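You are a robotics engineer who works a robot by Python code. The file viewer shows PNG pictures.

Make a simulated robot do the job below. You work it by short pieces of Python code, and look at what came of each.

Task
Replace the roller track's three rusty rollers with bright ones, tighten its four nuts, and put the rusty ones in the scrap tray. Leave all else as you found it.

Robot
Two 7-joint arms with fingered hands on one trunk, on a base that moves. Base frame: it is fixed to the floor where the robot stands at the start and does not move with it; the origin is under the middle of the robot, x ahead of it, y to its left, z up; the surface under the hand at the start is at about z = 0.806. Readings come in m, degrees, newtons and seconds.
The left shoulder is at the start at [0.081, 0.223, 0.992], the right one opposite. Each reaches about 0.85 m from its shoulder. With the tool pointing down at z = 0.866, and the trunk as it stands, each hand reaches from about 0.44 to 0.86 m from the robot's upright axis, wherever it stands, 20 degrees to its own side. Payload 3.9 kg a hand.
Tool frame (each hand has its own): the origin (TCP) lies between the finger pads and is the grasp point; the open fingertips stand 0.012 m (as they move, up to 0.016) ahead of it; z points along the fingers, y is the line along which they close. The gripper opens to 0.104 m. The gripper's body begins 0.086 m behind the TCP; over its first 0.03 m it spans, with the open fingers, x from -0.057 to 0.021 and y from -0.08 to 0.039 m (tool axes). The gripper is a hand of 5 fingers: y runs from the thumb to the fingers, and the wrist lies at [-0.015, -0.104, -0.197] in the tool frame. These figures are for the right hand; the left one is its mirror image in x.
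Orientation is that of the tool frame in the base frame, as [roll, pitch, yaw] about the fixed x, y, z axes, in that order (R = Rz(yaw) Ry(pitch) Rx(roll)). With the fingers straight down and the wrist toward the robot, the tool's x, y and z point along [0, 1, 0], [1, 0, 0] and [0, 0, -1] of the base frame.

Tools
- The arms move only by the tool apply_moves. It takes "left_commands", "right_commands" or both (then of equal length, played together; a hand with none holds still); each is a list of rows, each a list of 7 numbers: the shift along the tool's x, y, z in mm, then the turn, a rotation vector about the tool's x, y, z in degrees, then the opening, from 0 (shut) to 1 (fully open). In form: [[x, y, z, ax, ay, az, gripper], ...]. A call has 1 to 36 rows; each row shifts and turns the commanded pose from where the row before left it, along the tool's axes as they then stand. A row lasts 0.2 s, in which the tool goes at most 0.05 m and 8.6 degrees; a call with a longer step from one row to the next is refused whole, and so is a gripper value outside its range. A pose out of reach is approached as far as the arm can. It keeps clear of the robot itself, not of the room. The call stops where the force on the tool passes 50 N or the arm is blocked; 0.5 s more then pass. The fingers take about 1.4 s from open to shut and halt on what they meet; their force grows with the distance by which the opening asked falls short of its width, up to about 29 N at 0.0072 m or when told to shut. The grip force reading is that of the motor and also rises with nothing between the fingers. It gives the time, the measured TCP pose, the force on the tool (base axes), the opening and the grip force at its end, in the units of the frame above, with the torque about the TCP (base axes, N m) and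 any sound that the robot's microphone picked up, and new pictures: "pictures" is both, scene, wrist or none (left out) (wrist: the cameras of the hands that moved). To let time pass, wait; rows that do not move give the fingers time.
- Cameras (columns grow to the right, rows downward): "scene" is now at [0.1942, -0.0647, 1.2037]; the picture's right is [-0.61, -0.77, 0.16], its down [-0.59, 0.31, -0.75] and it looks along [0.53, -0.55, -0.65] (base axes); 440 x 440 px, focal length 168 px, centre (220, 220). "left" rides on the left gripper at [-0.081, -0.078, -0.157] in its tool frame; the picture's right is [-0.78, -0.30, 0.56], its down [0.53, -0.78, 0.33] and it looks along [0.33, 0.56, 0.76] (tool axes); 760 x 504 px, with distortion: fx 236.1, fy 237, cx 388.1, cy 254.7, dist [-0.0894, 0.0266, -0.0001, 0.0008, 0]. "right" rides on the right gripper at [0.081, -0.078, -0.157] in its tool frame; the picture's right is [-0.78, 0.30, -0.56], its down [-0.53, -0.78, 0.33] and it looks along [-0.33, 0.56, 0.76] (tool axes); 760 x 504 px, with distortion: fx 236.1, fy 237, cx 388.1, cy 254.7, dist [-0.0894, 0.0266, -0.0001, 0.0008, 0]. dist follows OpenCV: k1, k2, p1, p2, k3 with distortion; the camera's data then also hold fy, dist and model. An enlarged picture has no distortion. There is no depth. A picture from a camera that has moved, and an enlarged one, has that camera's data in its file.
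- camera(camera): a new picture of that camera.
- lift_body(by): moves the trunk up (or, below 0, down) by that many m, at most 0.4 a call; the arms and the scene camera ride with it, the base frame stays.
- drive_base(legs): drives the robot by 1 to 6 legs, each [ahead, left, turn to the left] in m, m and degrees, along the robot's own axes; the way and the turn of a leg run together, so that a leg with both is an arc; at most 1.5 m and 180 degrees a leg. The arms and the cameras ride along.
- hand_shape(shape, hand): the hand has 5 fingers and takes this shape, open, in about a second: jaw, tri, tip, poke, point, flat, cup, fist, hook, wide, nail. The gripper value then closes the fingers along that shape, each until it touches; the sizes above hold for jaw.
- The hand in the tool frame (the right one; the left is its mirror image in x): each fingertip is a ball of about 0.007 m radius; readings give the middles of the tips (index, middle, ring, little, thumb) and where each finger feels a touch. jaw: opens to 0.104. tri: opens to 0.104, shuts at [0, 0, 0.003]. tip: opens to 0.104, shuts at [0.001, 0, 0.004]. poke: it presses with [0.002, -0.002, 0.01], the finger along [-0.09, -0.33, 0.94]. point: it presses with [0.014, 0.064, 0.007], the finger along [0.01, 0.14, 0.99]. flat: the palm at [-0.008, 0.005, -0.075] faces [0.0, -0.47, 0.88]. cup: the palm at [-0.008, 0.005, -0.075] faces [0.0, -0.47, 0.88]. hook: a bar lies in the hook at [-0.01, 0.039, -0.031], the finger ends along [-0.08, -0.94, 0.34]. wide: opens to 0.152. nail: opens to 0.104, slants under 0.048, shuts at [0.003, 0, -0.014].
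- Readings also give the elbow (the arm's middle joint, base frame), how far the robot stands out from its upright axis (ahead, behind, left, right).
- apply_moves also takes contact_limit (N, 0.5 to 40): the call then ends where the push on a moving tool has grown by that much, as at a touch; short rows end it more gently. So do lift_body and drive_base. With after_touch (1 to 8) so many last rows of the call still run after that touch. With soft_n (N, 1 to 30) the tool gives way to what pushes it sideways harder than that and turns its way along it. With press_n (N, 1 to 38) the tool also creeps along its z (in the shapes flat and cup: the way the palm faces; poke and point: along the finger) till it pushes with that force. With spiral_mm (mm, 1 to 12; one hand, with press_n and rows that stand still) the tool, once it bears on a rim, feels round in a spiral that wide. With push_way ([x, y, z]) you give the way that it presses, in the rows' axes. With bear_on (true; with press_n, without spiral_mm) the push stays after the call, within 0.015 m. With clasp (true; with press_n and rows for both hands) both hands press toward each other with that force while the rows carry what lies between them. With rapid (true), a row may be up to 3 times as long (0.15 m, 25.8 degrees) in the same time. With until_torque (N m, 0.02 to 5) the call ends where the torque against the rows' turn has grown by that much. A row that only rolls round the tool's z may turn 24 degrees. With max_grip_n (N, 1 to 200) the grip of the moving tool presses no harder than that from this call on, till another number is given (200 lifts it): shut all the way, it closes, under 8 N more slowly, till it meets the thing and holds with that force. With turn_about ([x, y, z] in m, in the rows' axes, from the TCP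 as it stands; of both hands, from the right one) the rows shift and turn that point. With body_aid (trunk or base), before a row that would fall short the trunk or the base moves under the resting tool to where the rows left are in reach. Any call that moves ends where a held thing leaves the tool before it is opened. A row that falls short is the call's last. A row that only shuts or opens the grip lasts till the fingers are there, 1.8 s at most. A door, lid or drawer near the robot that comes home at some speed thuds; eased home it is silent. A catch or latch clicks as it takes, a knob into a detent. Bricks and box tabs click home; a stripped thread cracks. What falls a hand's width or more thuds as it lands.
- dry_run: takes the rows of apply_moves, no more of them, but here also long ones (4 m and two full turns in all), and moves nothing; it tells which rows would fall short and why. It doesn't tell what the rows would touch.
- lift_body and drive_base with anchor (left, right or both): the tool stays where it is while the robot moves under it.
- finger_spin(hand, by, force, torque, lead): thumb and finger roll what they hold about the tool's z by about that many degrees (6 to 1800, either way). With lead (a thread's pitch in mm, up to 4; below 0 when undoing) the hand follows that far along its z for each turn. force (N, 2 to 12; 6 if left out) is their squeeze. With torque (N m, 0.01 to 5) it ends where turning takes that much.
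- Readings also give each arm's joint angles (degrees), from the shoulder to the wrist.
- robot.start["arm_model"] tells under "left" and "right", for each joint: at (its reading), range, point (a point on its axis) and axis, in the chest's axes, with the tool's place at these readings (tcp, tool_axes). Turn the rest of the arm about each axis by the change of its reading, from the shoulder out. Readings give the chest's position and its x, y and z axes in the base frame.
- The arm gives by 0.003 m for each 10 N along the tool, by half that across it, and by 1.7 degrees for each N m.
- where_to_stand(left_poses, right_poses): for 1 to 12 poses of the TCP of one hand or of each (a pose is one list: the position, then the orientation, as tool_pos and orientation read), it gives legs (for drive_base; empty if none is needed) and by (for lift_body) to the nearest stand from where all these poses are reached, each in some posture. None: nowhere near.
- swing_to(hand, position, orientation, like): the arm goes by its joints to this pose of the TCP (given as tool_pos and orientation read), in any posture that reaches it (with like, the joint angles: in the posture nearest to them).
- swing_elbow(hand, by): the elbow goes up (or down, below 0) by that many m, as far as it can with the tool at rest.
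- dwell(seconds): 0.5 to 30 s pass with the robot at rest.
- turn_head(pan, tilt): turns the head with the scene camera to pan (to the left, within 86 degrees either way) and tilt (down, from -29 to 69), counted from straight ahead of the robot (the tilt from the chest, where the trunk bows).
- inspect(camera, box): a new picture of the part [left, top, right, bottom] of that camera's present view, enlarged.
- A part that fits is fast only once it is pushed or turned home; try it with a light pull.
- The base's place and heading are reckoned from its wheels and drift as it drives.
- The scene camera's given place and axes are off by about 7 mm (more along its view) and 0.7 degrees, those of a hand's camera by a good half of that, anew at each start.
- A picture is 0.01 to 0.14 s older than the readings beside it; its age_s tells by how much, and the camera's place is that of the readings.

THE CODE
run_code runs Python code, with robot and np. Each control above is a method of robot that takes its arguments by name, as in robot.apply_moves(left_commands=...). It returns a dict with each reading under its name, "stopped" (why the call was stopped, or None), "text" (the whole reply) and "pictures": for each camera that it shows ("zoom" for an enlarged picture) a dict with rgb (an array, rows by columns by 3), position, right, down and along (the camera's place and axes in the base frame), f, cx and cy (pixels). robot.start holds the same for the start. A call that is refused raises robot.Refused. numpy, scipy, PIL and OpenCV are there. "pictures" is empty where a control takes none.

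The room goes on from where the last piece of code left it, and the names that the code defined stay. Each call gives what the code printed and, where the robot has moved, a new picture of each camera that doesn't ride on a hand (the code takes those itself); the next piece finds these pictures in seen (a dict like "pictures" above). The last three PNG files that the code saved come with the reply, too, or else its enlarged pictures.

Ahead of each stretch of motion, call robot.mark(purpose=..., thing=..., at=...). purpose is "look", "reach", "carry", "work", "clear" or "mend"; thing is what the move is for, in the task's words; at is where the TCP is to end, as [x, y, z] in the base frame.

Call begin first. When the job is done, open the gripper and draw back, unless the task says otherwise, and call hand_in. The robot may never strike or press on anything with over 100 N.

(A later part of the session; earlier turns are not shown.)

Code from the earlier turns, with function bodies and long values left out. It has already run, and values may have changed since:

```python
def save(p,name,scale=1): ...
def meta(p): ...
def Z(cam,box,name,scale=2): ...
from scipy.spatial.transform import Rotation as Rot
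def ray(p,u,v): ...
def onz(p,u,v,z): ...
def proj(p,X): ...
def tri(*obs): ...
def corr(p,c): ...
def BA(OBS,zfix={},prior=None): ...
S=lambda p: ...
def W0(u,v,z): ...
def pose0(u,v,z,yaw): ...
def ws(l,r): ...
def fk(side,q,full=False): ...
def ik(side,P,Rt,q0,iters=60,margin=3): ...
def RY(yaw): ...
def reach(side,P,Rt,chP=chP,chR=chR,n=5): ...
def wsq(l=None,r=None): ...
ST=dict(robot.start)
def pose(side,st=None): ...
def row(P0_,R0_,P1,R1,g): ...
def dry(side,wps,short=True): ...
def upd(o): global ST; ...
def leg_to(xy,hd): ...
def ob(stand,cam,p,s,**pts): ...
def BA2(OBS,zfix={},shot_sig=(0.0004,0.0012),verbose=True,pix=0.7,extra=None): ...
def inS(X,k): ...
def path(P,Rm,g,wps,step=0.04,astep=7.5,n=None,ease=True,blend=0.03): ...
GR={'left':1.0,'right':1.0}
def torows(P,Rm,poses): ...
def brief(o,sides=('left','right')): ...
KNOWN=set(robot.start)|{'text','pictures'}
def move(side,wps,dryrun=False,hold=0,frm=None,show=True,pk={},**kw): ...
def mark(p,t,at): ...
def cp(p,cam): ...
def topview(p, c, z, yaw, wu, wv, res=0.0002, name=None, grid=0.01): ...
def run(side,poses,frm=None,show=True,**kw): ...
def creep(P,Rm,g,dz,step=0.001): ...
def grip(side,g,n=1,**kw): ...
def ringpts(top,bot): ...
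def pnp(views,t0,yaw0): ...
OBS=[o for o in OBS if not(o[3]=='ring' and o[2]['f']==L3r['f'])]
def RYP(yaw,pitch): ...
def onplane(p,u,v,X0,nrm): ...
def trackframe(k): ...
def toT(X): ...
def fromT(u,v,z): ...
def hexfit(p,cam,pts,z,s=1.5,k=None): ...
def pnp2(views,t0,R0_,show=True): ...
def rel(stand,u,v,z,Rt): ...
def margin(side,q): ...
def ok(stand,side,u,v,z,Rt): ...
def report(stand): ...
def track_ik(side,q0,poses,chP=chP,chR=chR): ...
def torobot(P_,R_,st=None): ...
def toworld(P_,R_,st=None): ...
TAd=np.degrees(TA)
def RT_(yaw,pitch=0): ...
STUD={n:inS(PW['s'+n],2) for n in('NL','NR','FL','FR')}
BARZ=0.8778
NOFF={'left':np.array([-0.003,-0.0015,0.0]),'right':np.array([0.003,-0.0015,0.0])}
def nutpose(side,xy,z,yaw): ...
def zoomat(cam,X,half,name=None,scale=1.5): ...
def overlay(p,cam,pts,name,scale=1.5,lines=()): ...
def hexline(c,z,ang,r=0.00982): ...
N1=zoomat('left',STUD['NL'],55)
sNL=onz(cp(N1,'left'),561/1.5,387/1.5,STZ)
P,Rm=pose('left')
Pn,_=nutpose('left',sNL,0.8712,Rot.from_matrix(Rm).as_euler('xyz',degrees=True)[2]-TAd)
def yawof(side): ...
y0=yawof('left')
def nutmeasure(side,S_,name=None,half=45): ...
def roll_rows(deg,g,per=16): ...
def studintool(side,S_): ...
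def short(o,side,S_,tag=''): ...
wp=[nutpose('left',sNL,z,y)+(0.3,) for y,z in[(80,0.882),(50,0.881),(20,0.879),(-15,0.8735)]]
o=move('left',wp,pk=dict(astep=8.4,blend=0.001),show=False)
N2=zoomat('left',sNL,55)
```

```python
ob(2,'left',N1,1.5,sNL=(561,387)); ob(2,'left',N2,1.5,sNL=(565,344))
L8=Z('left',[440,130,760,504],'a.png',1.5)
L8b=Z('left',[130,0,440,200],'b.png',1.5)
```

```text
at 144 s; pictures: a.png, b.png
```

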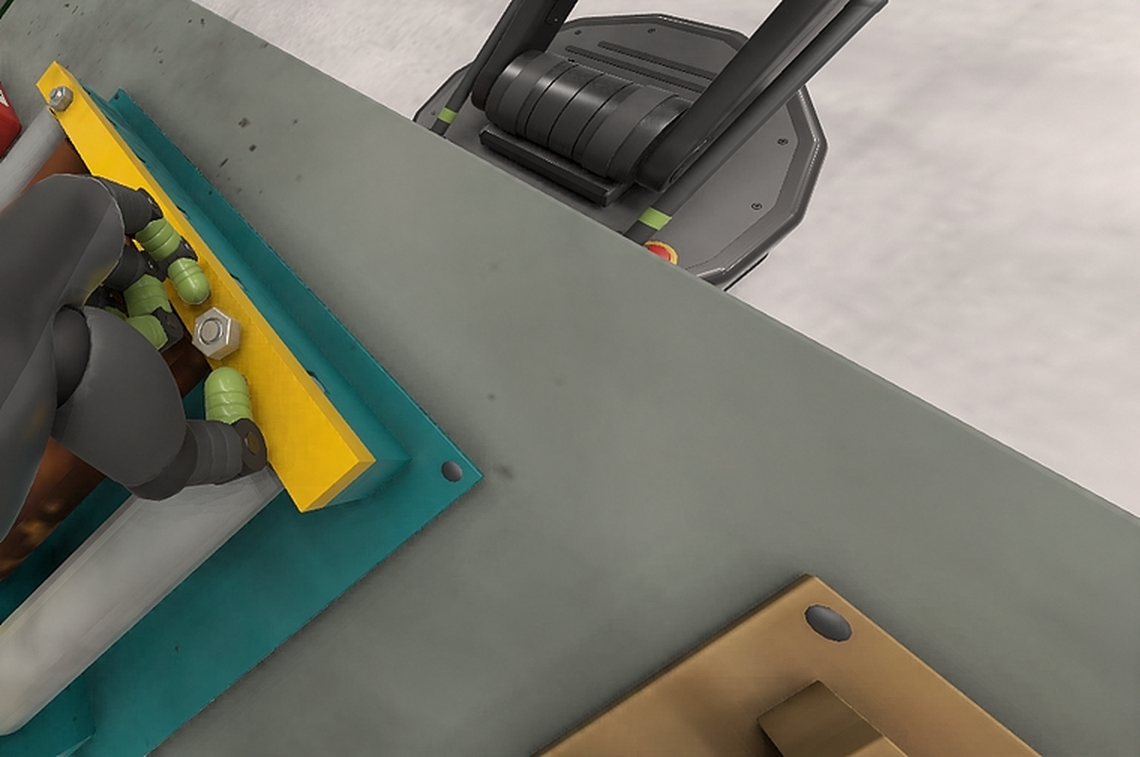

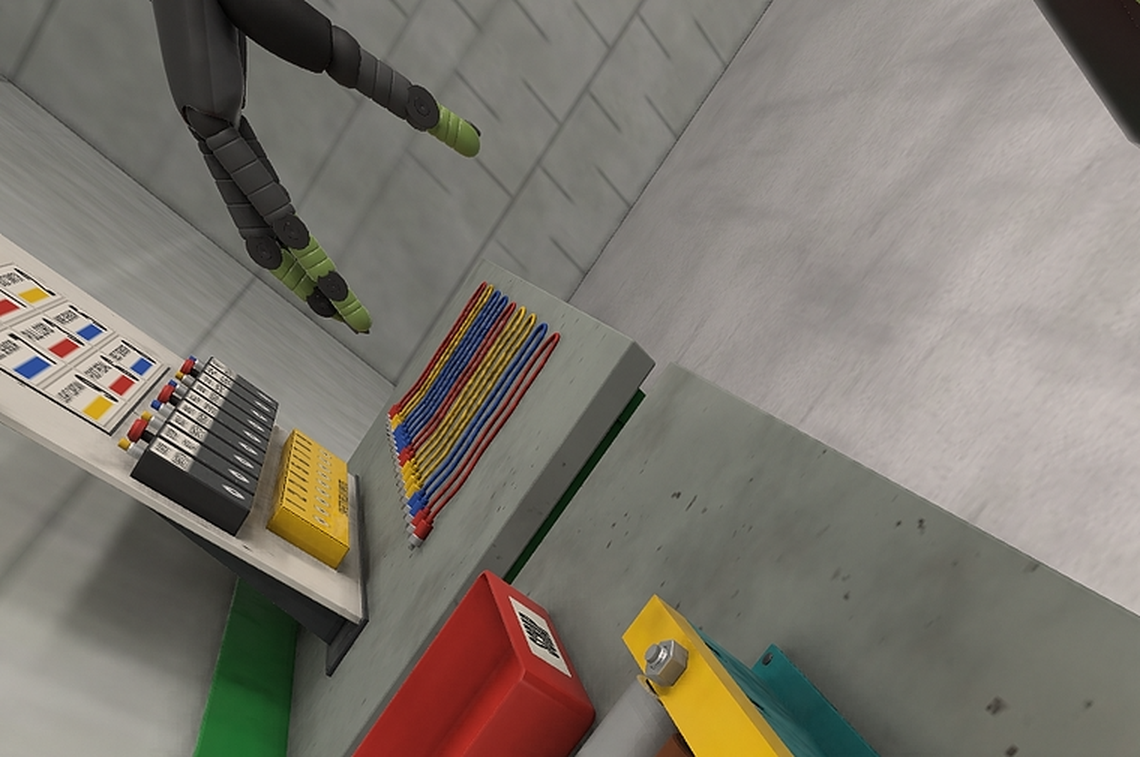

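```python
ob(2,'left',L8,1.5,rvNL=(452,471),kNR=(828,623),wNRo=(818,681),sNR=(55,95))
ob(2,'left',L8b,1.5,sNR=(653,653),rvNR=(768,659))
CAL,TS,PW,SH=BA2(OBS,{'spot1':(.800,.0007)},shot_sig=(0.0005,0.0015))
TC,TA=trackframe(2); TAd=np.degrees(TA); STUD={n:inS(PW['s'+n],2) for n in('NL','NR','FL','FR')}; print(STUD)
for p,uv in[(N1,(561,387)),(N2,(565,344))]: print(onz(cp(p,'left'),uv[0]/1.5,uv[1]/1.5,STUD['NL'][2]))
sNL=STUD['NL']; print(studintool('left',sNL))
P,Rm=pose('left'); 
for i in(0,4): print(proj(cp(N2,'left'),P+Rm@np.array(ST['left_fingertips'][i]))*1.5)
```

```text
big 0 scene wNRo [2.3362 0.7939]
big 0 left wNRo [ 0.5002 -9.0004]
big 0 right wNRo [11.478   7.5838]
big 2 scene wNRo [14.5156  2.2347]
big 2 left wNRo [1.9387 9.8288]
pix rms 1.3032386287134552
scene [  1.9721  -2.8838 -10.7583] [-0.2035  0.5041  0.248 ] sd [0.7777 0.9875 0.9763]
left [ 0.7342 -1.5065  1.4745] [ 0.4394 -0.1987  0.2826] sd [0.6249 0.5821 0.8344]
right [ 1.6307  3.4888 -5.7139] [-0.0273  0.2579 -0.1847] sd [0.9887 0.8574 1.0297]
stands [[ 0.      0.      0.    ]
 [ 0.6622  0.5157 -0.0232]
 [-0.3162  2.5258 -0.1249]]
shot rms [0.1983 0.3019 0.3381 0.0397 0.0471 0.0401]
centre [ 0.4812 -0.5704  0.8894] yaw -7.755702148482683 du 0.2198527164541146 dv 0.24741687941161558
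{'NL': array([ 0.3891, -0.4329,  0.8896]), 'NR': array([ 0.3554, -0.6781,  0.8898]), 'FL': array([ 0.6066, -0.4626,  0.8893]), 'FR': array([ 0.5736, -0.7078,  0.8888])}
[ 0.3892 -0.4321  0.8896]
[ 0.3886 -0.4331  0.8896]
[-2.8903  1.4248]
[[482.5699 131.1939]]
[[663.8936 670.5251]]
at 144 s; pictures: none, as the robot has not moved
```

```python
OBS=[o_ for o_ in OBS if not(o_[3]=='wNRo' and o_[0]==2 and o_[1]=='left')]
CAL,TS,PW,SH=BA2(OBS,{'spot1':(.800,.0007)},shot_sig=(0.0005,0.0015))
TC,TA=trackframe(2); TAd=np.degrees(TA); STUD={n:inS(PW['s'+n],2) for n in('NL','NR','FL','FR')}; sNL=STUD['NL']
NOFF['left']=np.array([-0.003,-0.0005,0]); NOFF['right']=np.array([0.003,-0.0005,0])
def am(side,rows,**kw):
    kw.setdefault('pictures','none'); o=upd(robot.apply_moves(**{side+'_commands':[[float(x) for x in r] for r in rows]},**kw)); GR[side]=rows[-1][6]; return o
d=studintool('left',sNL)-NOFF['left'][:2]*1000; print(d)
o=am('left',[[d[0],d[1],0.5,0,0,0,0.2],[0,0,0,0,0,0,0.0]]+roll_rows(120,0.0),max_grip_n=8,turn_about=[float(x) for x in NOFF['left']]); short(o,'left',sNL,'turn'); print(o.get('left_touch'))
N3=zoomat('left',sNL,55); overlay(N3,'left',[sNL],'a.png',lines=[hexline(sNL,BARZ+0.0112,45)])
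```

```text
pix rms 0.418408546109543
scene [  1.5438  -2.9857 -10.3078] [-0.2201  0.4992  0.267 ] sd [0.7564 0.9747 0.9786]
left [ 0.7519 -0.9674  2.1715] [ 0.4801 -0.2125  0.275 ] sd [0.6246 0.5756 0.8231]
right [ 1.2693  3.1687 -5.4699] [-0.0262  0.2349 -0.1799] sd [0.9761 0.8428 1.0307]
stands [[ 0.      0.      0.    ]
 [ 0.9448  0.327  -0.0373]
 [-0.3281  2.468  -0.1231]]
shot rms [0.1714 0.3442 0.2842 0.0377 0.047  0.0366]
centre [ 0.4813 -0.5699  0.8892] yaw -7.750747835312758 du 0.21972806577074552 dv 0.24723452723156958
[0.0848 1.5629]
turn t 147.2 z 0.8728 yaw 105 stud [-4.1 -0.9] F [-0.5, 5.4, 1.8] T [-0.07, -0.01, -0.01] w 0.0105 gf 8.4 tips [[-3.0, 11.6, -13.5], [-2.4, -15.1, -14.7]]  {}
[[-0.0027, 0.0086, -0.013], None, None, None, [-0.0013, -0.0087, -0.0154]]
at 147 s; pictures: scene, a.png
```

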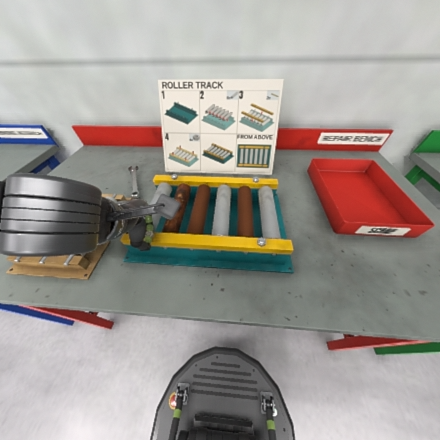

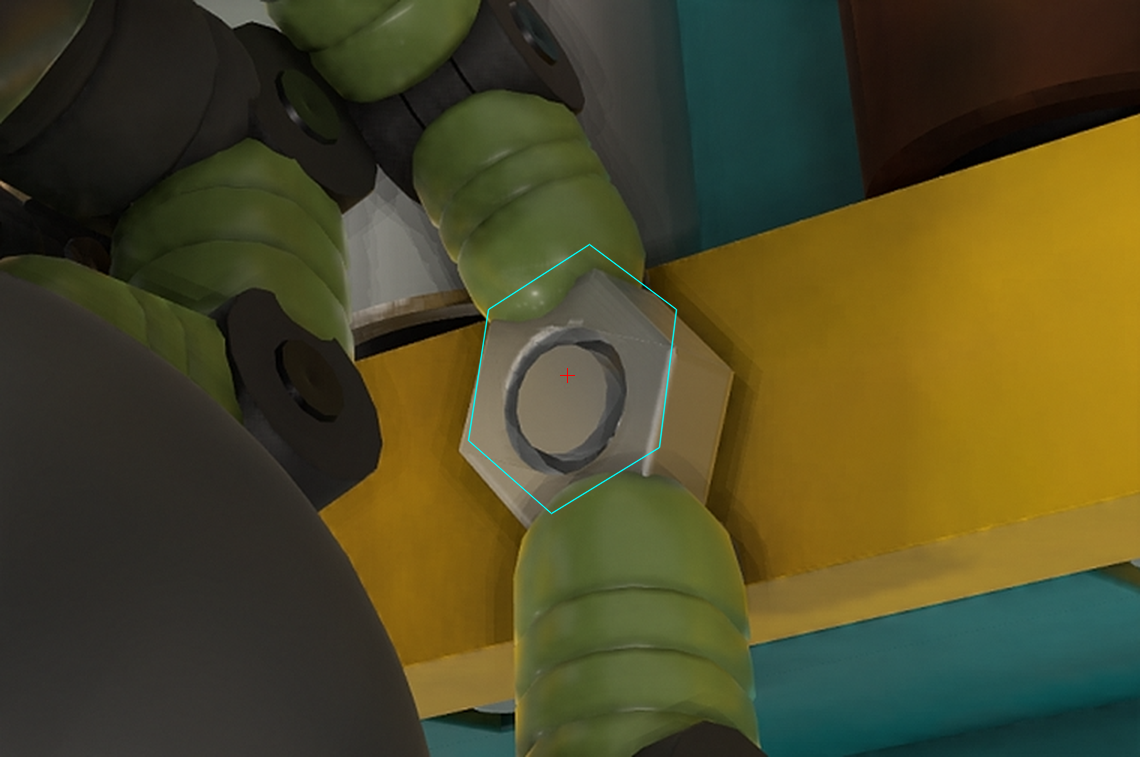

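```python
SPIN={}
def cpoint(side,delta,y_start,deg):
    # turning centre (tool axes) that makes the stroke end shifted by delta (base xy, m)
    Rz=Rot.from_euler('z',deg,degrees=True).as_matrix()[:2,:2]
    cw=np.linalg.solve(np.eye(2)-Rz,delta); return NOFF[side]+RT_(y_start).T@np.r_[cw,0]
def back(side,S_,st,gopen=0.29):
    c=cpoint(side,st['delta'],st['y0'],st['deg'])
    o=am(side,[[0,0,0,0,0,0,gopen]]+roll_rows(-st['deg'],gopen,per=20),turn_about=[float(x) for x in c]); return o
def fwd(side,S_,st,z,gn=8,dead=0.6,deg=None,**kw):
    d=studintool(side,S_)-NOFF[side][:2]*1000-st.get('bias',np.zeros(2)); d=np.where(np.abs(d)>dead,0.6*d,0); dz=(pose(side)[0][2]-z)*1000; dz=float(np.clip(dz*0.7,-1.5,1.5))
    c=cpoint(side,st['delta'],st['y0'],st['deg'])
    o=am(side,[[d[0],d[1],dz,0,0,0,0.2],[0,0,0,0,0,0,0.0]]+roll_rows(deg or st['deg'],0.0),max_grip_n=gn,turn_about=[float(x) for x in c],**kw)
    F=np.array(o[side+'_contact_force'][:2])
    st['pend']=np.clip(F*0.00015,-0.001,0.001) if np.linalg.norm(F)>1.5 else np.zeros(2)
    return o
def strokes(side,S_,st,n,first_back=True,verbose=True):
    for i in range(n):
        if i or first_back:
            o=back(side,S_,st)
            if verbose: short(o,side,S_,' back')
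            if o['stopped']: return o
            st['delta']=st['delta']+st.pop('pend',np.zeros(2))
        st['z']+=st['deg']/360*0.0015*st.get('rise',1)
        o=fwd(side,S_,st,st['z']); st['n']=st.get('n',0)+1; short(o,side,S_,'turn%d'%st['n'])
        if o['stopped']: return o
    return o
st=dict(y0=-15,deg=120,delta=np.zeros(2),z=0.8728,pend=np.array([0,0.001]),n=1)
o=strokes('left',sNL,st,8); print(st)
N3=zoomat('left',sNL,55); overlay(N3,'left',[sNL],'a.png',lines=[hexline(sNL,BARZ+0.0152,45)])
```

```text
back t 150.6 z 0.8725 yaw -15 stud [-3.8 -0.5] F [0.3, -1.3, -0.1] T [0.0, 0.02, -0.03] w 0.0302 gf 0.0 tips [[-1.8, 21.6, -14.2], [-2.1, -23.1, -15.1]]  {}
turn2 t 154.6 z 0.8737 yaw 105 stud [-4.  -1.5] F [1.8, 3.7, 0.6] T [-0.04, -0.01, -0.04] w 0.0116 gf 8.2 tips [[-2.3, 12.2, -13.7], [-1.9, -14.3, -15.0]]  {}
 back t 157.6 z 0.8726 yaw -15 stud [-2.7 -0.9] F [-0.2, 0.1, -0.1] T [0.01, -0.02, -0.03] w 0.0289 gf 0.0 tips [[-2.2, 21.3, -13.5], [-1.7, -23.1, -15.8]]  {}
turn3 t 161.5 z 0.8753 yaw 105 stud [-3.1 -1.5] F [-0.1, 2.8, -0.3] T [0.0, 0.03, -0.01] w 0.0109 gf 8.2 tips [[-3.0, 11.7, -12.7], [-2.2, -15.1, -15.2]]  {}
 back t 164.4 z 0.874 yaw -15 stud [-3.6 -2.3] F [-1.2, 0.5, 0.5] T [0.0, -0.01, 0.02] w 0.0305 gf 0.1 tips [[-2.5, 22.3, -12.1], [-2.0, -23.9, -14.7]]  {}
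turn4 t 168.5 z 0.8744 yaw 105 stud [-6.  -0.5] F [-0.4, 1.9, 1.7] T [-0.07, 0.0, -0.01] w 0.0107 gf 8.3 tips [[-3.6, 12.5, -14.5], [-3.9, -15.1, -15.0]]  {}
 back t 171.4 z 0.8735 yaw -15 stud [-2.9 -1.1] F [0.2, -0.2, 0.1] T [-0.03, 0.04, 0.01] w 0.03 gf 0.0 tips [[-1.8, 21.6, -13.2], [-1.7, -22.6, -15.6]]  {}
turn5 t 175.5 z 0.8752 yaw 105 stud [-5.  -0.4] F [-1.3, 1.8, 0.0] T [0.01, -0.06, 0.0] w 0.011 gf 7.5 tips [[-2.6, 11.8, -13.6], [-3.4, -15.2, -15.1]]  {}
 back t 178.6 z 0.8745 yaw -15 stud [-4.6 -0.1] F [-0.4, 0.2, 0.5] T [0.02, 0.03, -0.03] w 0.0314 gf 0.0 tips [[-2.1, 23.3, -13.9], [-1.5, -22.9, -15.2]]  {}
turn6 t 182.1 z 0.8753 yaw 105 stud [-5.  -0.5] F [0.7, -2.0, 0.0] T [-0.05, 0.0, -0.02] w 0.011 gf 7.6 tips [[-2.7, 12.3, -12.4], [-1.9, -14.7, -15.8]]  {}
 back t 185.2 z 0.8751 yaw -15 stud [-3.2  0.2] F [0.6, -0.1, 0.0] T [-0.02, 0.02, 0.04] w 0.0298 gf 0.1 tips [[-1.9, 22.3, -14.3], [-2.6, -23.0, -14.6]]  {}
turn7 t 189.2 z 0.876 yaw 105 stud [-5.5 -1.3] F [-0.7, -0.2, 0.1] T [0.05, -0.04, 0.01] w 0.0113 gf 7.8 tips [[-3.0, 12.1, -13.9], [-3.5, -13.8, -15.3]]  {}
 back t 193.0 z 0.8773 yaw -15 stud [-2.  -0.6] F [0.3, -0.6, -0.3] T [-0.01, 0.0, -0.02] w 0.0295 gf 0.0 tips [[-2.9, 21.8, -14.1], [-2.5, -23.2, -14.1]]  {}
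turn8 t 196.4 z 0.8769 yaw 105 stud [-5.  -0.8] F [1.5, 2.5, 0.9] T [0.0, 0.0, 0.01] w 0.0115 gf 8.3 tips [[-3.4, 13.1, -13.3], [-1.8, -15.0, -15.4]]  {}
 back t 199.4 z 0.8761 yaw -15 stud [-4.3 -0.9] F [0.8, -0.7, 0.3] T [-0.02, -0.03, -0.03] w 0.0301 gf 0.1 tips [[-1.9, 23.0, -14.1], [-2.0, -23.1, -15.3]]  {}
turn9 t 203.3 z 0.8764 yaw 105 stud [-4.8  0.2] F [1.3, -1.2, 2.5] T [0.02, 0.01, 0.0] w 0.0104 gf 8.0 tips [[-3.1, 12.0, -12.9], [-2.2, -15.7, -15.0]]  {}
{'y0': -15, 'deg': 120, 'delta': array([0.0003, 0.0026]), 'z': 0.8767999999999996, 'n': 9, 'pend': array([ 0.0002, -0.0002])}
at 203 s; pictures: scene, a.png
```

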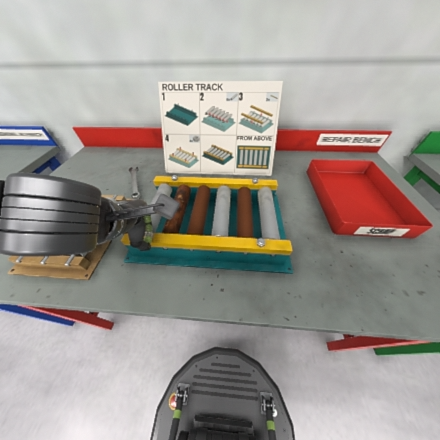

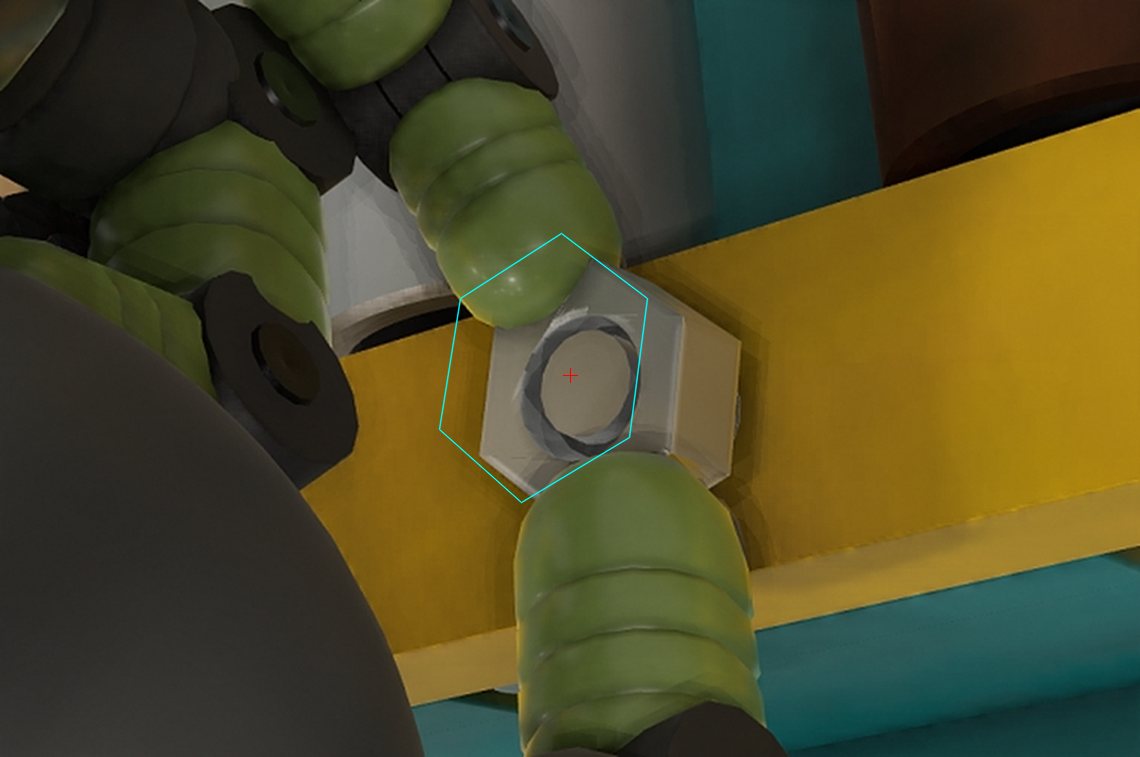

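```python
mark('work','nut',pose('left')[0]+[0,0,0.005])
o=am('left',[[0,0,-1,0,0,0,0]]*5+[[0,0,0,0,0,0,0]]*2,contact_limit=5); short(o,'left',sNL,'pull'); print(o.get('left_mean force'))
N3=zoomat('left',sNL,55); overlay(N3,'left',[sNL],'a.png',lines=[hexline(sNL,BARZ+0.0152,45)])
N1s=zoomat('scene',STUD['NL'],25,'b.png')
```

```text
pull t 204.9 z 0.8798 yaw 105 stud [-5. -0.] F [1.7, -0.8, -0.4] T [0.04, -0.01, 0.03] w 0.0102 gf 8.3 tips [[-2.5, 13.0, -12.3], [-1.9, -15.2, -14.4]]  {}
[1.16, -1.23, -0.51]
at 205 s; pictures: scene, a.png, b.png
```

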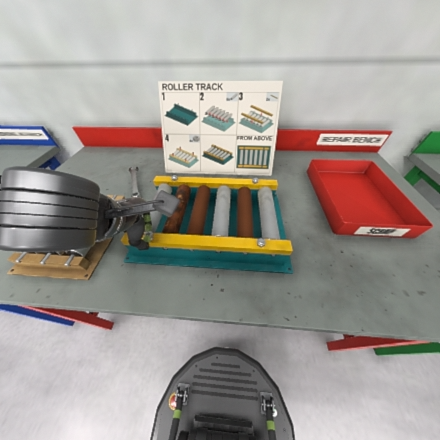

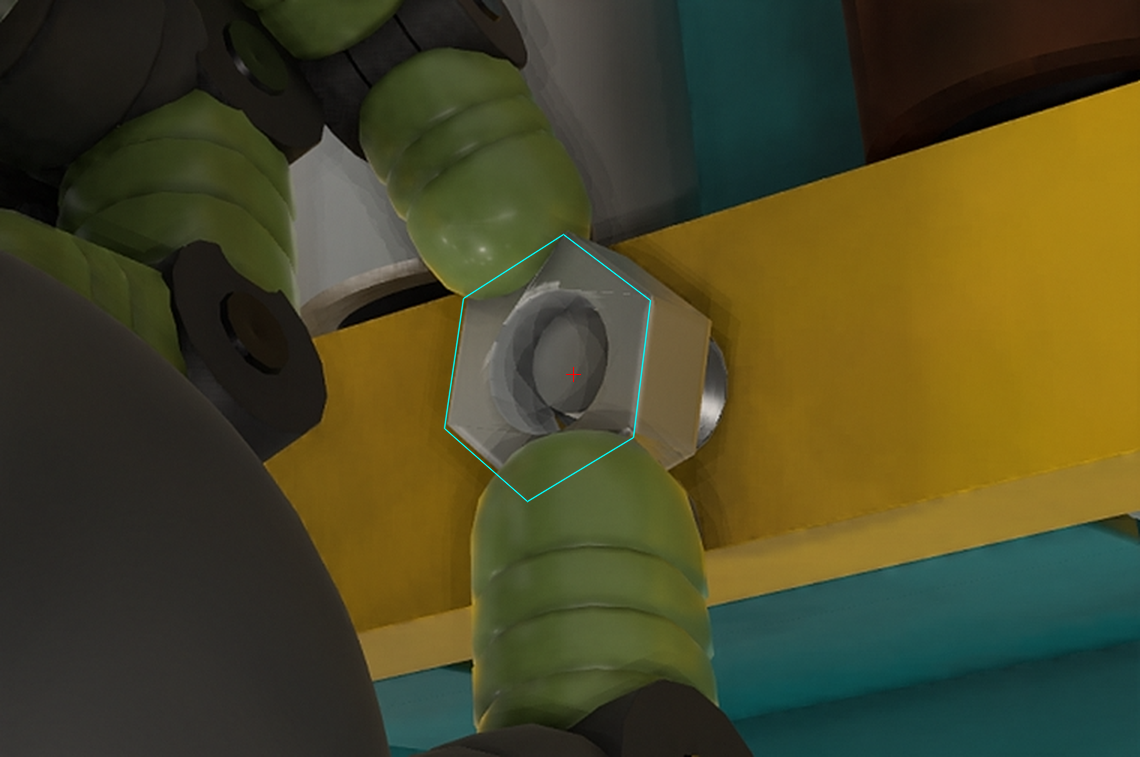

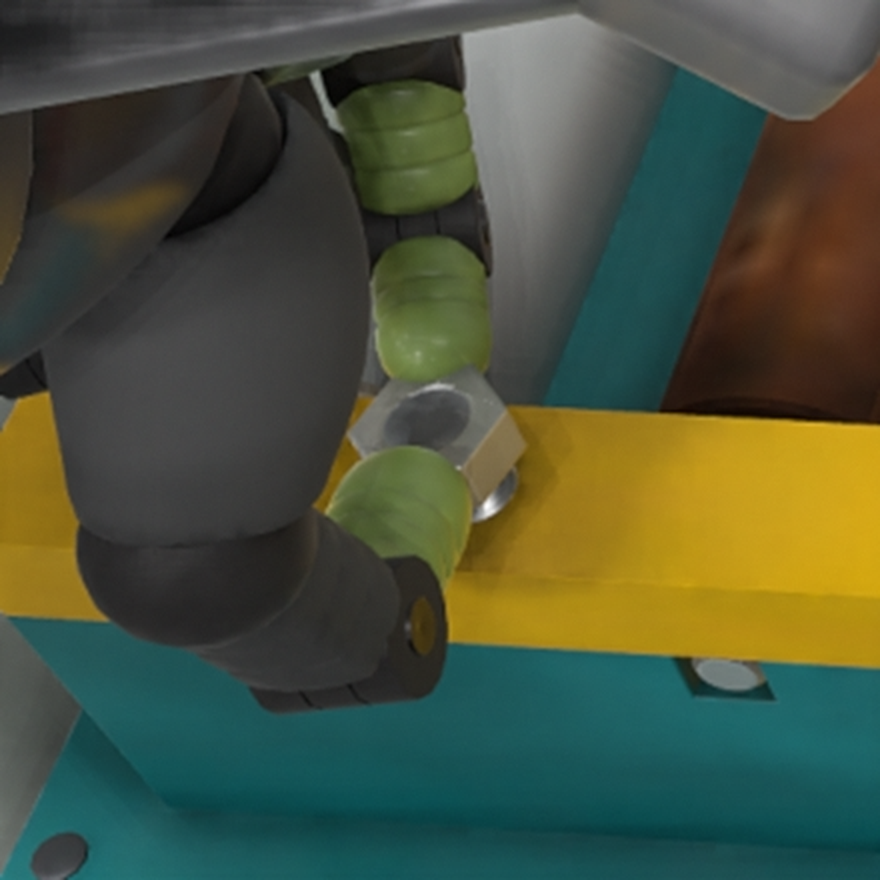

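```python
PARK={'NL':(-0.06,0.235),'FL':(0.135,0.236),'NR':(0.005,0.235),'FR':(0.07,0.235)}
PARKED={}
def park_wps(side,n):
    P,Rm=pose(side); xy=fromT(*PARK[n],0); Pk,Rk=nutpose(side,xy,0.803,90)
    return [(np.r_[P[:2],0.908],Rm,0),(np.r_[Pk[:2],0.908],Rk,0),(Pk,Rk,0)],Pk,Rk
wps,Pk,Rk=park_wps('left','NL')
for n in PARK: print(n,dry('left',[(w[0],w[1]) for w in wps[:2]]+[nutpose('left',fromT(*PARK[n],0),z,90) for z in(0.9,0.79)])[:60])
mark('carry','nut',Pk-[0,0,0.008])
P,Rm=pose('left')
poses=[(P+[0,0,0.004],Rm,0),(P+[0,0,0.011],Rm,0)]+path(P+[0,0,0.011],Rm,0,wps,step=0.03,blend=0.02)
o=run('left',poses,show=False); short(o,'left',fromT(*PARK['NL'],0),'carry'); assert o['stopped'] is None
N3=zoomat('left',pose('left')[0]+[0,0,0.01],70,'a.png')
```

```text
NL every row is in reach
left fingertips at the last pose, as n
FL every row is in reach
left fingertips at the last pose, as n
NR every row is in reach
left fingertips at the last pose, as n
FR every row is in reach
left fingertips at the last pose, as n
carry t 208.3 z 0.8066 yaw 90 stud [-3.5 -2.1] F [0.0, 0.0, 0.1] T [-0.04, 0.01, -0.06] w 0.0101 gf 8.1 tips [[-3.4, 12.9, -13.7], [-1.9, -15.2, -14.4]]  {}
at 208 s; pictures: scene, a.png
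```

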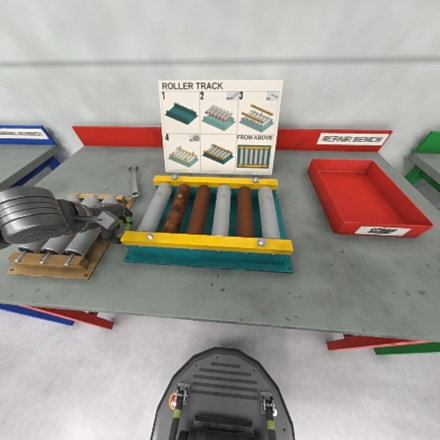

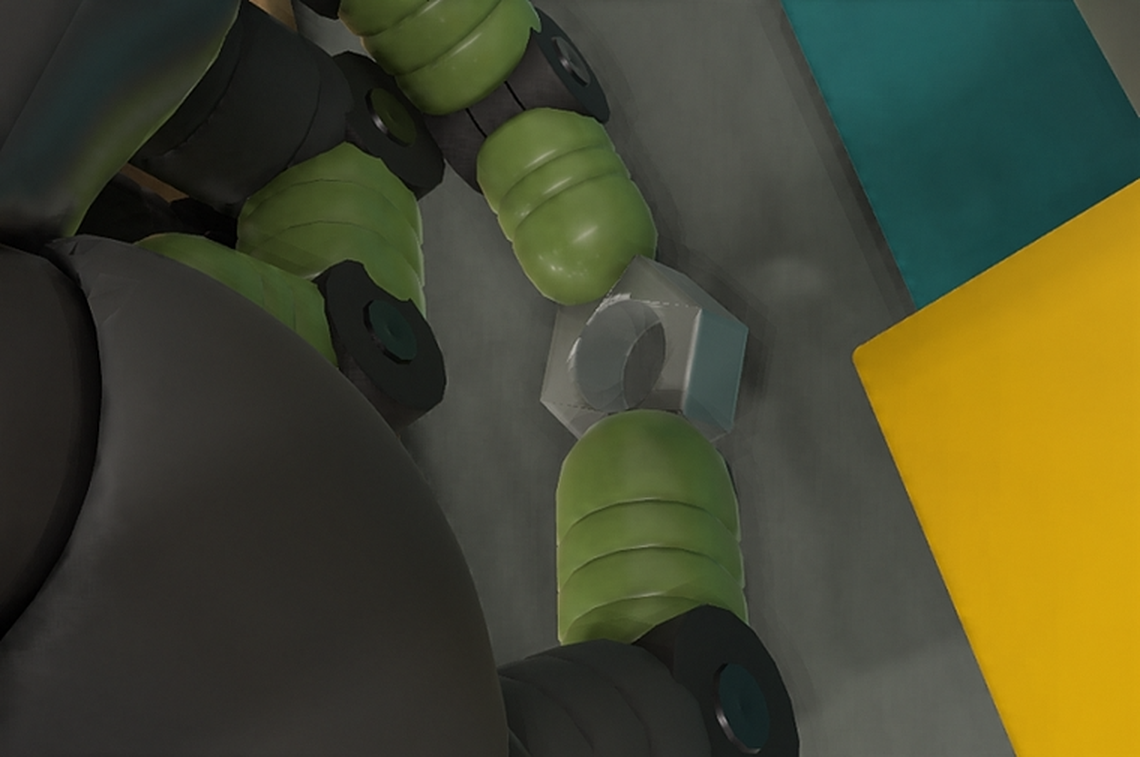

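```python
def setdown_nut(side,n):
    P,Rm=pose(side); A1=np.r_[P[:2],0.7985]
    poses=(creep(P,Rm,0,A1[2]-P[2],0.004) if P[2]>0.7995 else [])+creep(A1 if P[2]>0.7995 else P,Rm,0,-0.011,0.0012)
    o=run(side,poses,contact_limit=1.5,show=False); short(o,side,fromT(*PARK[n],0),'down'); assert o['stopped'] and 'force' in o['stopped']
    P,Rm=pose(side); o=am(side,[[0,0,0,0,0,0,0.28]])
    p=zoomat(side,P+[0,0,0.01],60); PARKED[n]=dict(P=P,R=Rm,pic=p); return p
p=setdown_nut('left','NL'); save(p,'b.png',1.5)
def goto_nut(side,n,yaw,z=0.887,g=0.29):
    P,Rm=pose(side); Pn,Rn=nutpose(side,STUD[n],z,yaw)
    mark('reach','nut',np.r_[Pn[:2],0.871])
    wps=[(np.r_[P[:2],0.912],Rm,g),(np.r_[Pn[:2],0.912],Rn,g),(Pn,Rn,g)]
    o=move(side,wps,pk=dict(blend=0.025,astep=8),show=False); short(o,side,STUD[n],'over'); assert o['stopped'] is None
    p=zoomat(side,STUD[n],55); overlay(p,side,[STUD[n]],'a.png',lines=[hexline(STUD[n],BARZ+0.008,0)]); return p
print(dry('left',[(pose('left')[0]+[0,0,0.12],pose('left')[1])]+[nutpose('left',STUD['NR'],z,y) for z,y in[(0.91,0),(0.87,0),(0.87,60),(0.87,120)]])[:200])
N4=goto_nut('left','NR',0)
```

```text
down t 210.4 z 0.7947 yaw 90 stud [-3.  -1.8] F [0.1, -0.5, -0.7] T [-0.01, 0.01, -0.01] w 0.0103 gf 8.1 tips [[-3.4, 12.9, -13.7], [-1.9, -15.2, -14.4]] stopped in row 8 (left hand): the force on the tool changed by as much as was asked; the commanded pose now lies on the row's line, as far along as the tool got {}
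every row is in reach
left fingertips at the last pose, as now bent (base frame): [[0.377, -0.668, 0.882], [0.349, -0.668, 0.915], [0.34, -0.654, 0.924], [0.335, -0.645, 0.93], [0.335, -0.685, 0.883]]
over t 216.6 z 0.8847 yaw 0 stud [-1.8  0.8] F [0.6, 0.4, 0.1] T [-0.01, 0.0, -0.03] w 0.0293 gf 0.2 tips [[-2.2, 21.7, -13.3], [-2.4, -23.1, -14.5]]  {}
at 217 s; pictures: scene, b.png, a.png
```

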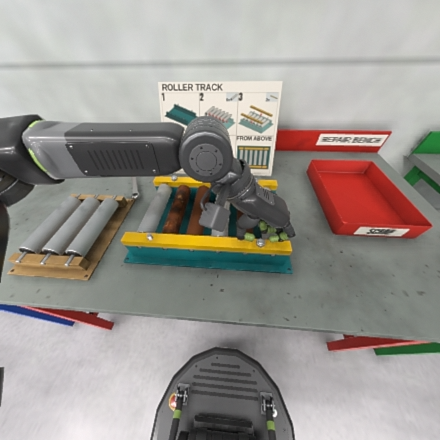

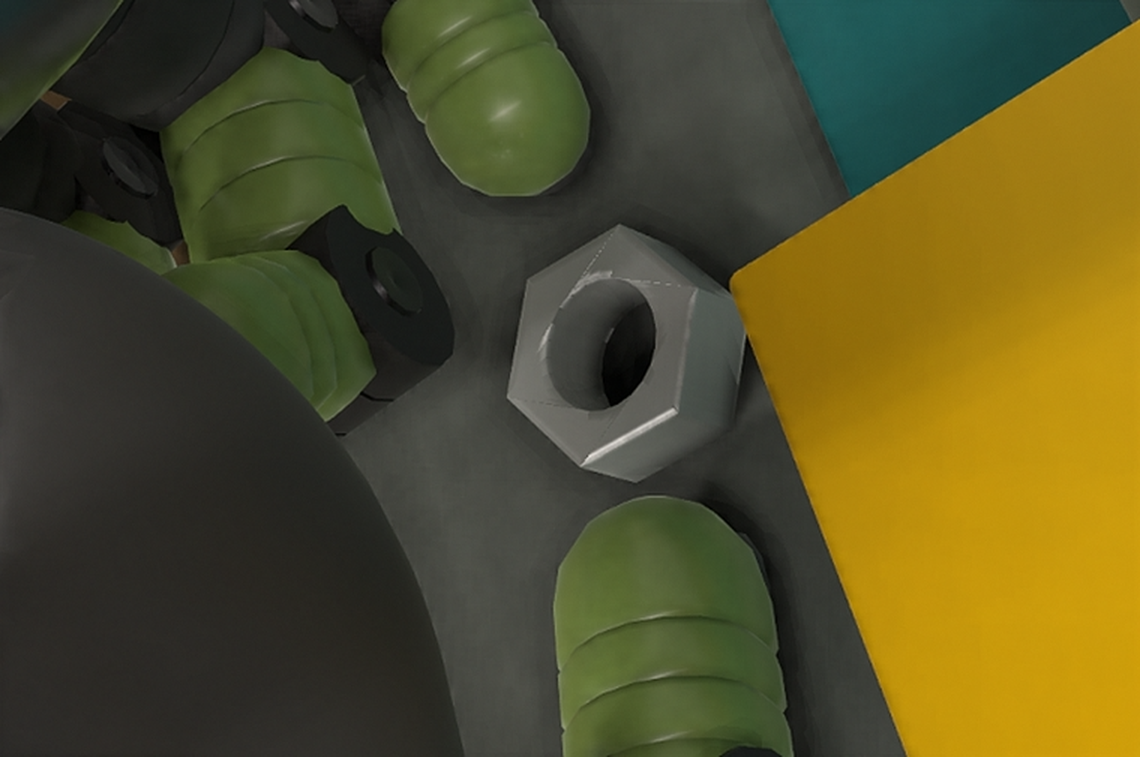

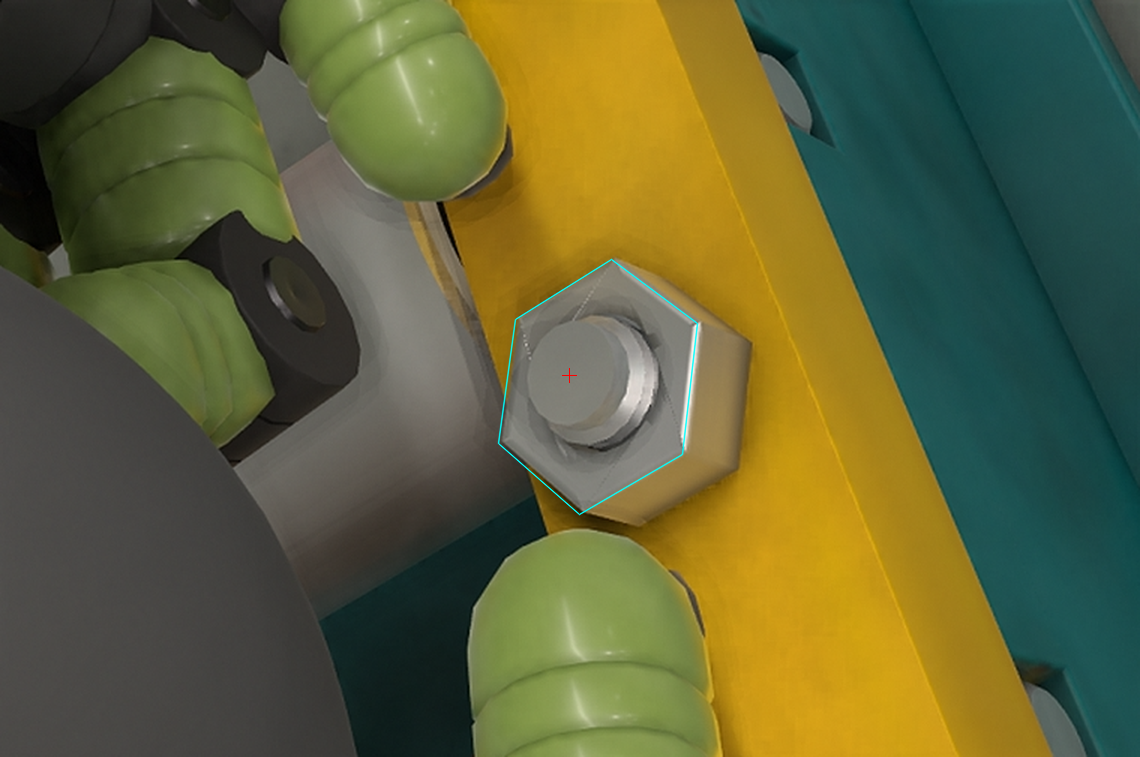

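```python
def down_to_bar(side,S_,yaw):
    P,Rm=pose(side); Pn,Rn=nutpose(side,S_,0.875,yaw)
    poses=path(P,Rm,GR[side],[(Pn,Rn,0.26)],step=0.004,ease=False)+creep(Pn,Rn,0.26,-0.009,0.0012)
    o=run(side,poses,contact_limit=1.5,show=False); short(o,side,S_,'touch'); return o
ob(2,'left',N4,1.5,sNR=(577,374))
S_=STUD['NR']; o=down_to_bar('left',S_,0); ztouch=pose('left')[0][2]
mark('work','nut',pose('left')[0])
o=am('left',[[0,0,-0.4,0,0,0,0.22],[0,0,0,0,0,0,0],[0,0,0,0,0,0,0]],max_grip_n=16); short(o,'left',S_,'shut')
ta=[float(x) for x in NOFF['left']]
for k in range(3):
    o=am('left',[[0,0,0,0,0,-3,0]]*2,turn_about=ta); short(o,'left',S_,'step'); 
N3=zoomat('left',S_,55); overlay(N3,'left',[S_],'a.png',lines=[hexline(S_,BARZ+0.008,0)])
```

```text
touch t 218.7 z 0.8727 yaw 0 stud [-4.1 -1.8] F [0.1, -0.3, 1.9] T [-0.05, 0.01, 0.04] w 0.0274 gf 0.0 tips [[-2.2, 20.7, -13.6], [-1.6, -21.5, -15.3]] stopped in row 8 (left hand): the force on the tool changed by as much as was asked; the commanded pose now lies on the row's line, as far along as the tool got {}
shut t 220.1 z 0.8729 yaw 0 stud [-5.2 -0.9] F [1.5, 2.8, 4.6] T [-0.05, -0.01, 0.01] w 0.0137 gf 16.1 tips [[-4.7, 13.2, -15.0], [-3.3, -15.5, -15.1]]  {}
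step t 220.8 z 0.873 yaw 5 stud [-5.  -0.9] F [0.1, 2.0, 3.5] T [-0.03, -0.02, -0.04] w 0.0136 gf 16.0 tips [[-4.7, 13.2, -15.0], [-2.0, -14.8, -14.9]]  {}
step t 221.5 z 0.8727 yaw 11 stud [-4.7 -0.7] F [-0.6, 5.0, 2.8] T [-0.03, -0.01, -0.04] w 0.0136 gf 16.0 tips [[-4.7, 13.2, -15.0], [-2.0, -14.8, -14.9]]  {}
step t 222.4 z 0.8728 yaw 18 stud [-4.7 -0.7] F [0.8, 4.1, 4.1] T [-0.04, 0.04, -0.04] w 0.0137 gf 15.8 tips [[-4.7, 13.2, -15.0], [-2.0, -14.8, -14.9]]  {}
at 222 s; pictures: scene, a.png
```

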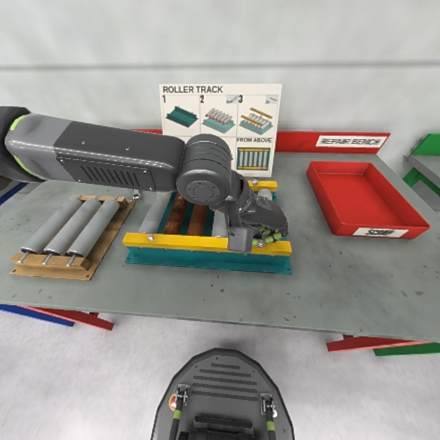

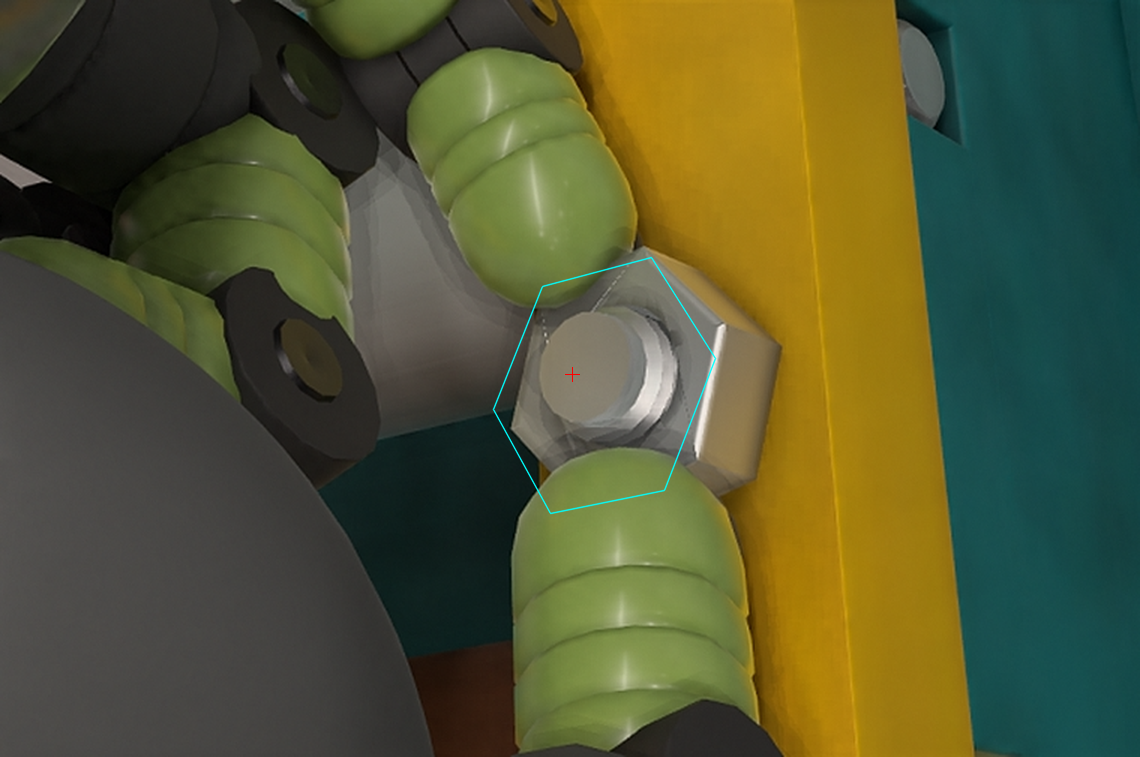

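```python
print(dry('left',[nutpose('left',S_,0.873,y) for y in(60,120,60,0,-60,0,60,120)])[:80])
o=am('left',roll_rows(102,0.0),max_grip_n=8,turn_about=ta); short(o,'left',S_,'turn1'); assert o['stopped'] is None
st=dict(y0=-60,deg=180,delta=np.zeros(2),z=ztouch+0.0004,rise=0.6,n=1)
o=strokes('left',S_,st,5); assert o['stopped'] is None
def pulltest(side,S_):
    z0=pose(side)[0][2]
    o=am(side,[[0,0,-1.2,0,0,0,0]]*4,contact_limit=3); short(o,side,S_,'pull'); return o
o=pulltest('left',S_)
N3=zoomat('left',S_,55); overlay(N3,'left',[S_],'a.png',lines=[hexline(S_,BARZ+0.012,0)])
```

```text
every row is in reach
left fingertips at the last pose, as now bent (base frame)
turn1 t 224.5 z 0.8735 yaw 120 stud [-2.3 -0.7] F [-3.9, 2.3, 1.9] T [0.0, -0.03, -0.03] w 0.0147 gf 7.9 tips [[-2.6, 12.8, -15.1], [-2.0, -14.8, -14.9]]  {}
 back t 228.9 z 0.8723 yaw -60 stud [-5.1  1.3] F [0.5, 0.4, -0.3] T [-0.02, 0.04, 0.01] w 0.0301 gf 0.0 tips [[-2.1, 22.0, -13.8], [-2.4, -23.0, -15.5]]  {}
turn2 t 233.4 z 0.8737 yaw 120 stud [-4.1 -0.3] F [-1.2, 2.6, 1.7] T [-0.04, -0.01, -0.02] w 0.0127 gf 8.4 tips [[-2.6, 13.2, -12.7], [-1.8, -14.3, -16.3]]  {}
 back t 237.2 z 0.873 yaw -60 stud [-3.   0.4] F [-0.2, 0.1, -0.5] T [-0.01, 0.0, 0.0] w 0.0301 gf 0.0 tips [[-2.7, 23.2, -12.5], [-2.1, -24.7, -14.8]]  {}
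turn3 t 241.5 z 0.873 yaw 120 stud [-3.8 -1.8] F [-0.7, 2.0, 0.0] T [-0.01, -0.03, 0.0] w 0.0122 gf 8.3 tips [[-3.0, 13.2, -13.0], [-1.9, -14.8, -14.7]]  {}
 back t 245.3 z 0.8719 yaw -60 stud [-3.5 -0.5] F [0.3, 0.0, 0.3] T [0.02, 0.0, 0.04] w 0.0303 gf 0.1 tips [[-2.9, 22.6, -13.0], [-2.1, -22.6, -14.7]]  {}
turn4 t 249.7 z 0.8767 yaw 120 stud [-3.8 -0.1] F [-1.7, 2.6, 1.3] T [-0.02, 0.06, -0.02] w 0.0118 gf 8.0 tips [[-3.0, 12.5, -13.0], [-1.6, -15.2, -15.0]]  {}
 back t 253.5 z 0.8755 yaw -60 stud [-3.3 -1.4] F [-1.0, 0.2, -0.7] T [-0.02, -0.02, -0.01] w 0.0307 gf 0.0 tips [[-2.2, 21.1, -14.2], [-1.8, -24.2, -14.6]]  {}
turn5 t 258.4 z 0.8759 yaw 120 stud [-3.6 -0.3] F [-2.8, 3.2, 2.0] T [-0.03, -0.07, -0.04] w 0.0136 gf 8.1 tips [[-3.0, 12.7, -13.9], [-1.8, -15.6, -15.0]]  {}
 back t 261.9 z 0.8741 yaw -61 stud [-3.5 -0.7] F [0.3, 0.3, -0.7] T [0.01, -0.01, -0.04] w 0.0313 gf 0.2 tips [[-2.0, 22.2, -14.3], [-1.6, -23.0, -15.2]]  {}
turn6 t 266.7 z 0.8756 yaw 120 stud [-5.5 -0.4] F [-0.3, 2.6, 2.6] T [0.0, -0.03, 0.0] w 0.0125 gf 8.0 tips [[-2.7, 13.2, -12.9], [-2.0, -13.9, -15.8]]  {}
pull t 267.8 z 0.8803 yaw 120 stud [-5.1 -0.9] F [1.4, 1.0, -1.0] T [-0.03, 0.01, -0.01] w 0.0119 gf 8.1 tips [[-2.7, 13.2, -12.9], [-2.5, -14.0, -14.6]]  {}
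at 268 s; pictures: scene, a.png
```

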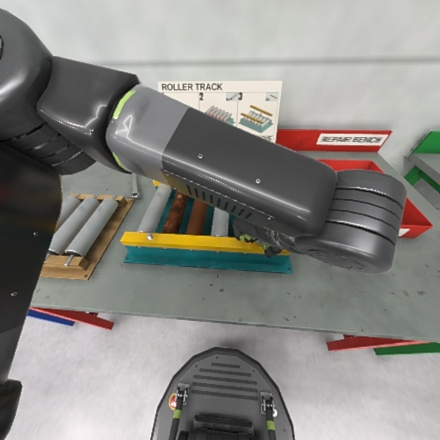

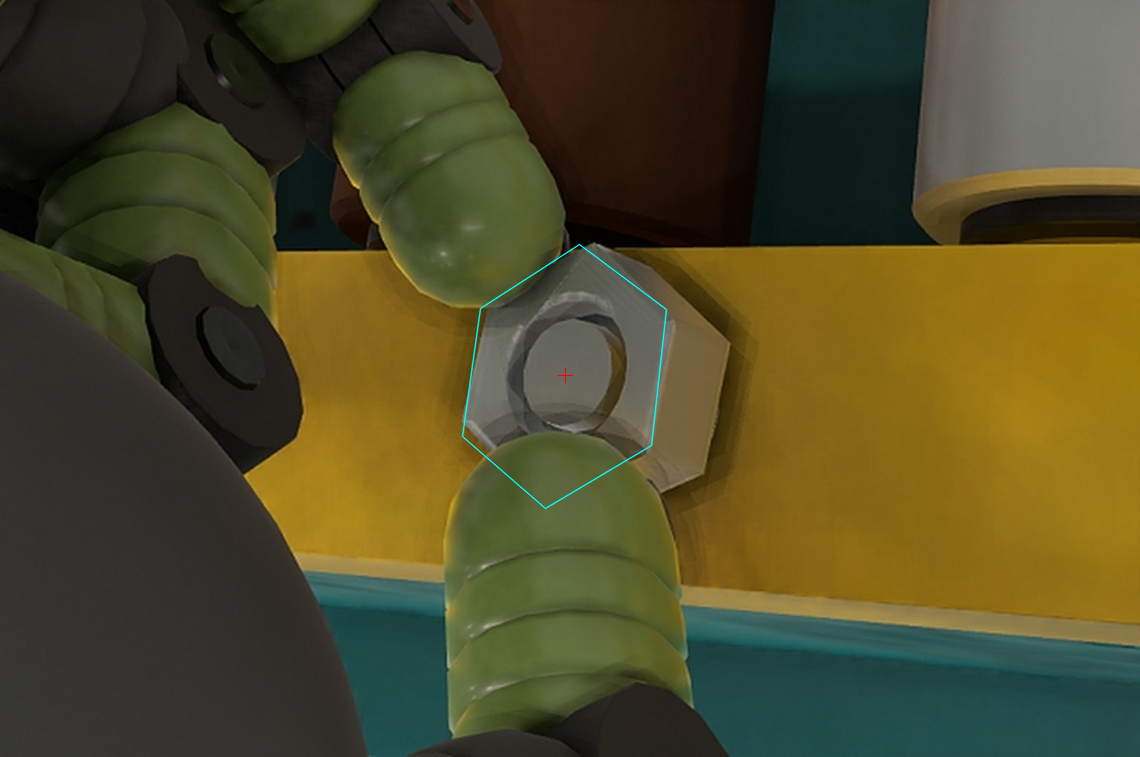

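```python
o=am('left',[[0,0,0,0,0,0,0.29],[0,0,2.5,0,0,0,0.29],[0,0,2.5,0,0,0,0.29]]); short(o,'left',S_,'lower')
st['z']=0.8738; st['pend']=np.zeros(2)
o=strokes('left',S_,st,1); assert o['stopped'] is None
N3=zoomat('left',S_,55); overlay(N3,'left',[S_],'b.png',lines=[hexline(S_,BARZ+0.012,0)])
o=pulltest('left',S_)
N3=zoomat('left',S_,55); overlay(N3,'left',[S_],'a.png',lines=[hexline(S_,BARZ+0.012,0)])
```

```text
lower t 269.6 z 0.8761 yaw 120 stud [-4.2 -0.6] F [0.4, 0.8, -0.8] T [0.01, 0.03, 0.02] w 0.0304 gf 0.1 tips [[-2.1, 22.3, -14.3], [-1.9, -23.0, -15.7]]  {}
 back t 272.5 z 0.875 yaw -60 stud [-2.5  0.8] F [0.4, 0.0, -1.1] T [0.02, 0.0, -0.02] w 0.0304 gf 0.0 tips [[-2.1, 22.3, -14.3], [-1.9, -23.0, -15.7]]  {}
turn7 t 277.3 z 0.875 yaw 120 stud [-5.9 -0.5] F [1.6, -0.8, -0.4] T [0.01, 0.04, 0.02] w 0.0116 gf 8.0 tips [[-3.1, 13.6, -14.3], [-2.8, -14.0, -14.8]]  {}
pull t 278.6 z 0.8808 yaw 120 stud [-4.5 -0.4] F [2.0, 0.5, 0.2] T [0.01, 0.03, -0.01] w 0.0116 gf 7.8 tips [[-3.1, 13.6, -14.3], [-2.8, -14.0, -14.8]]  {}
at 279 s; pictures: scene, b.png, a.png
```

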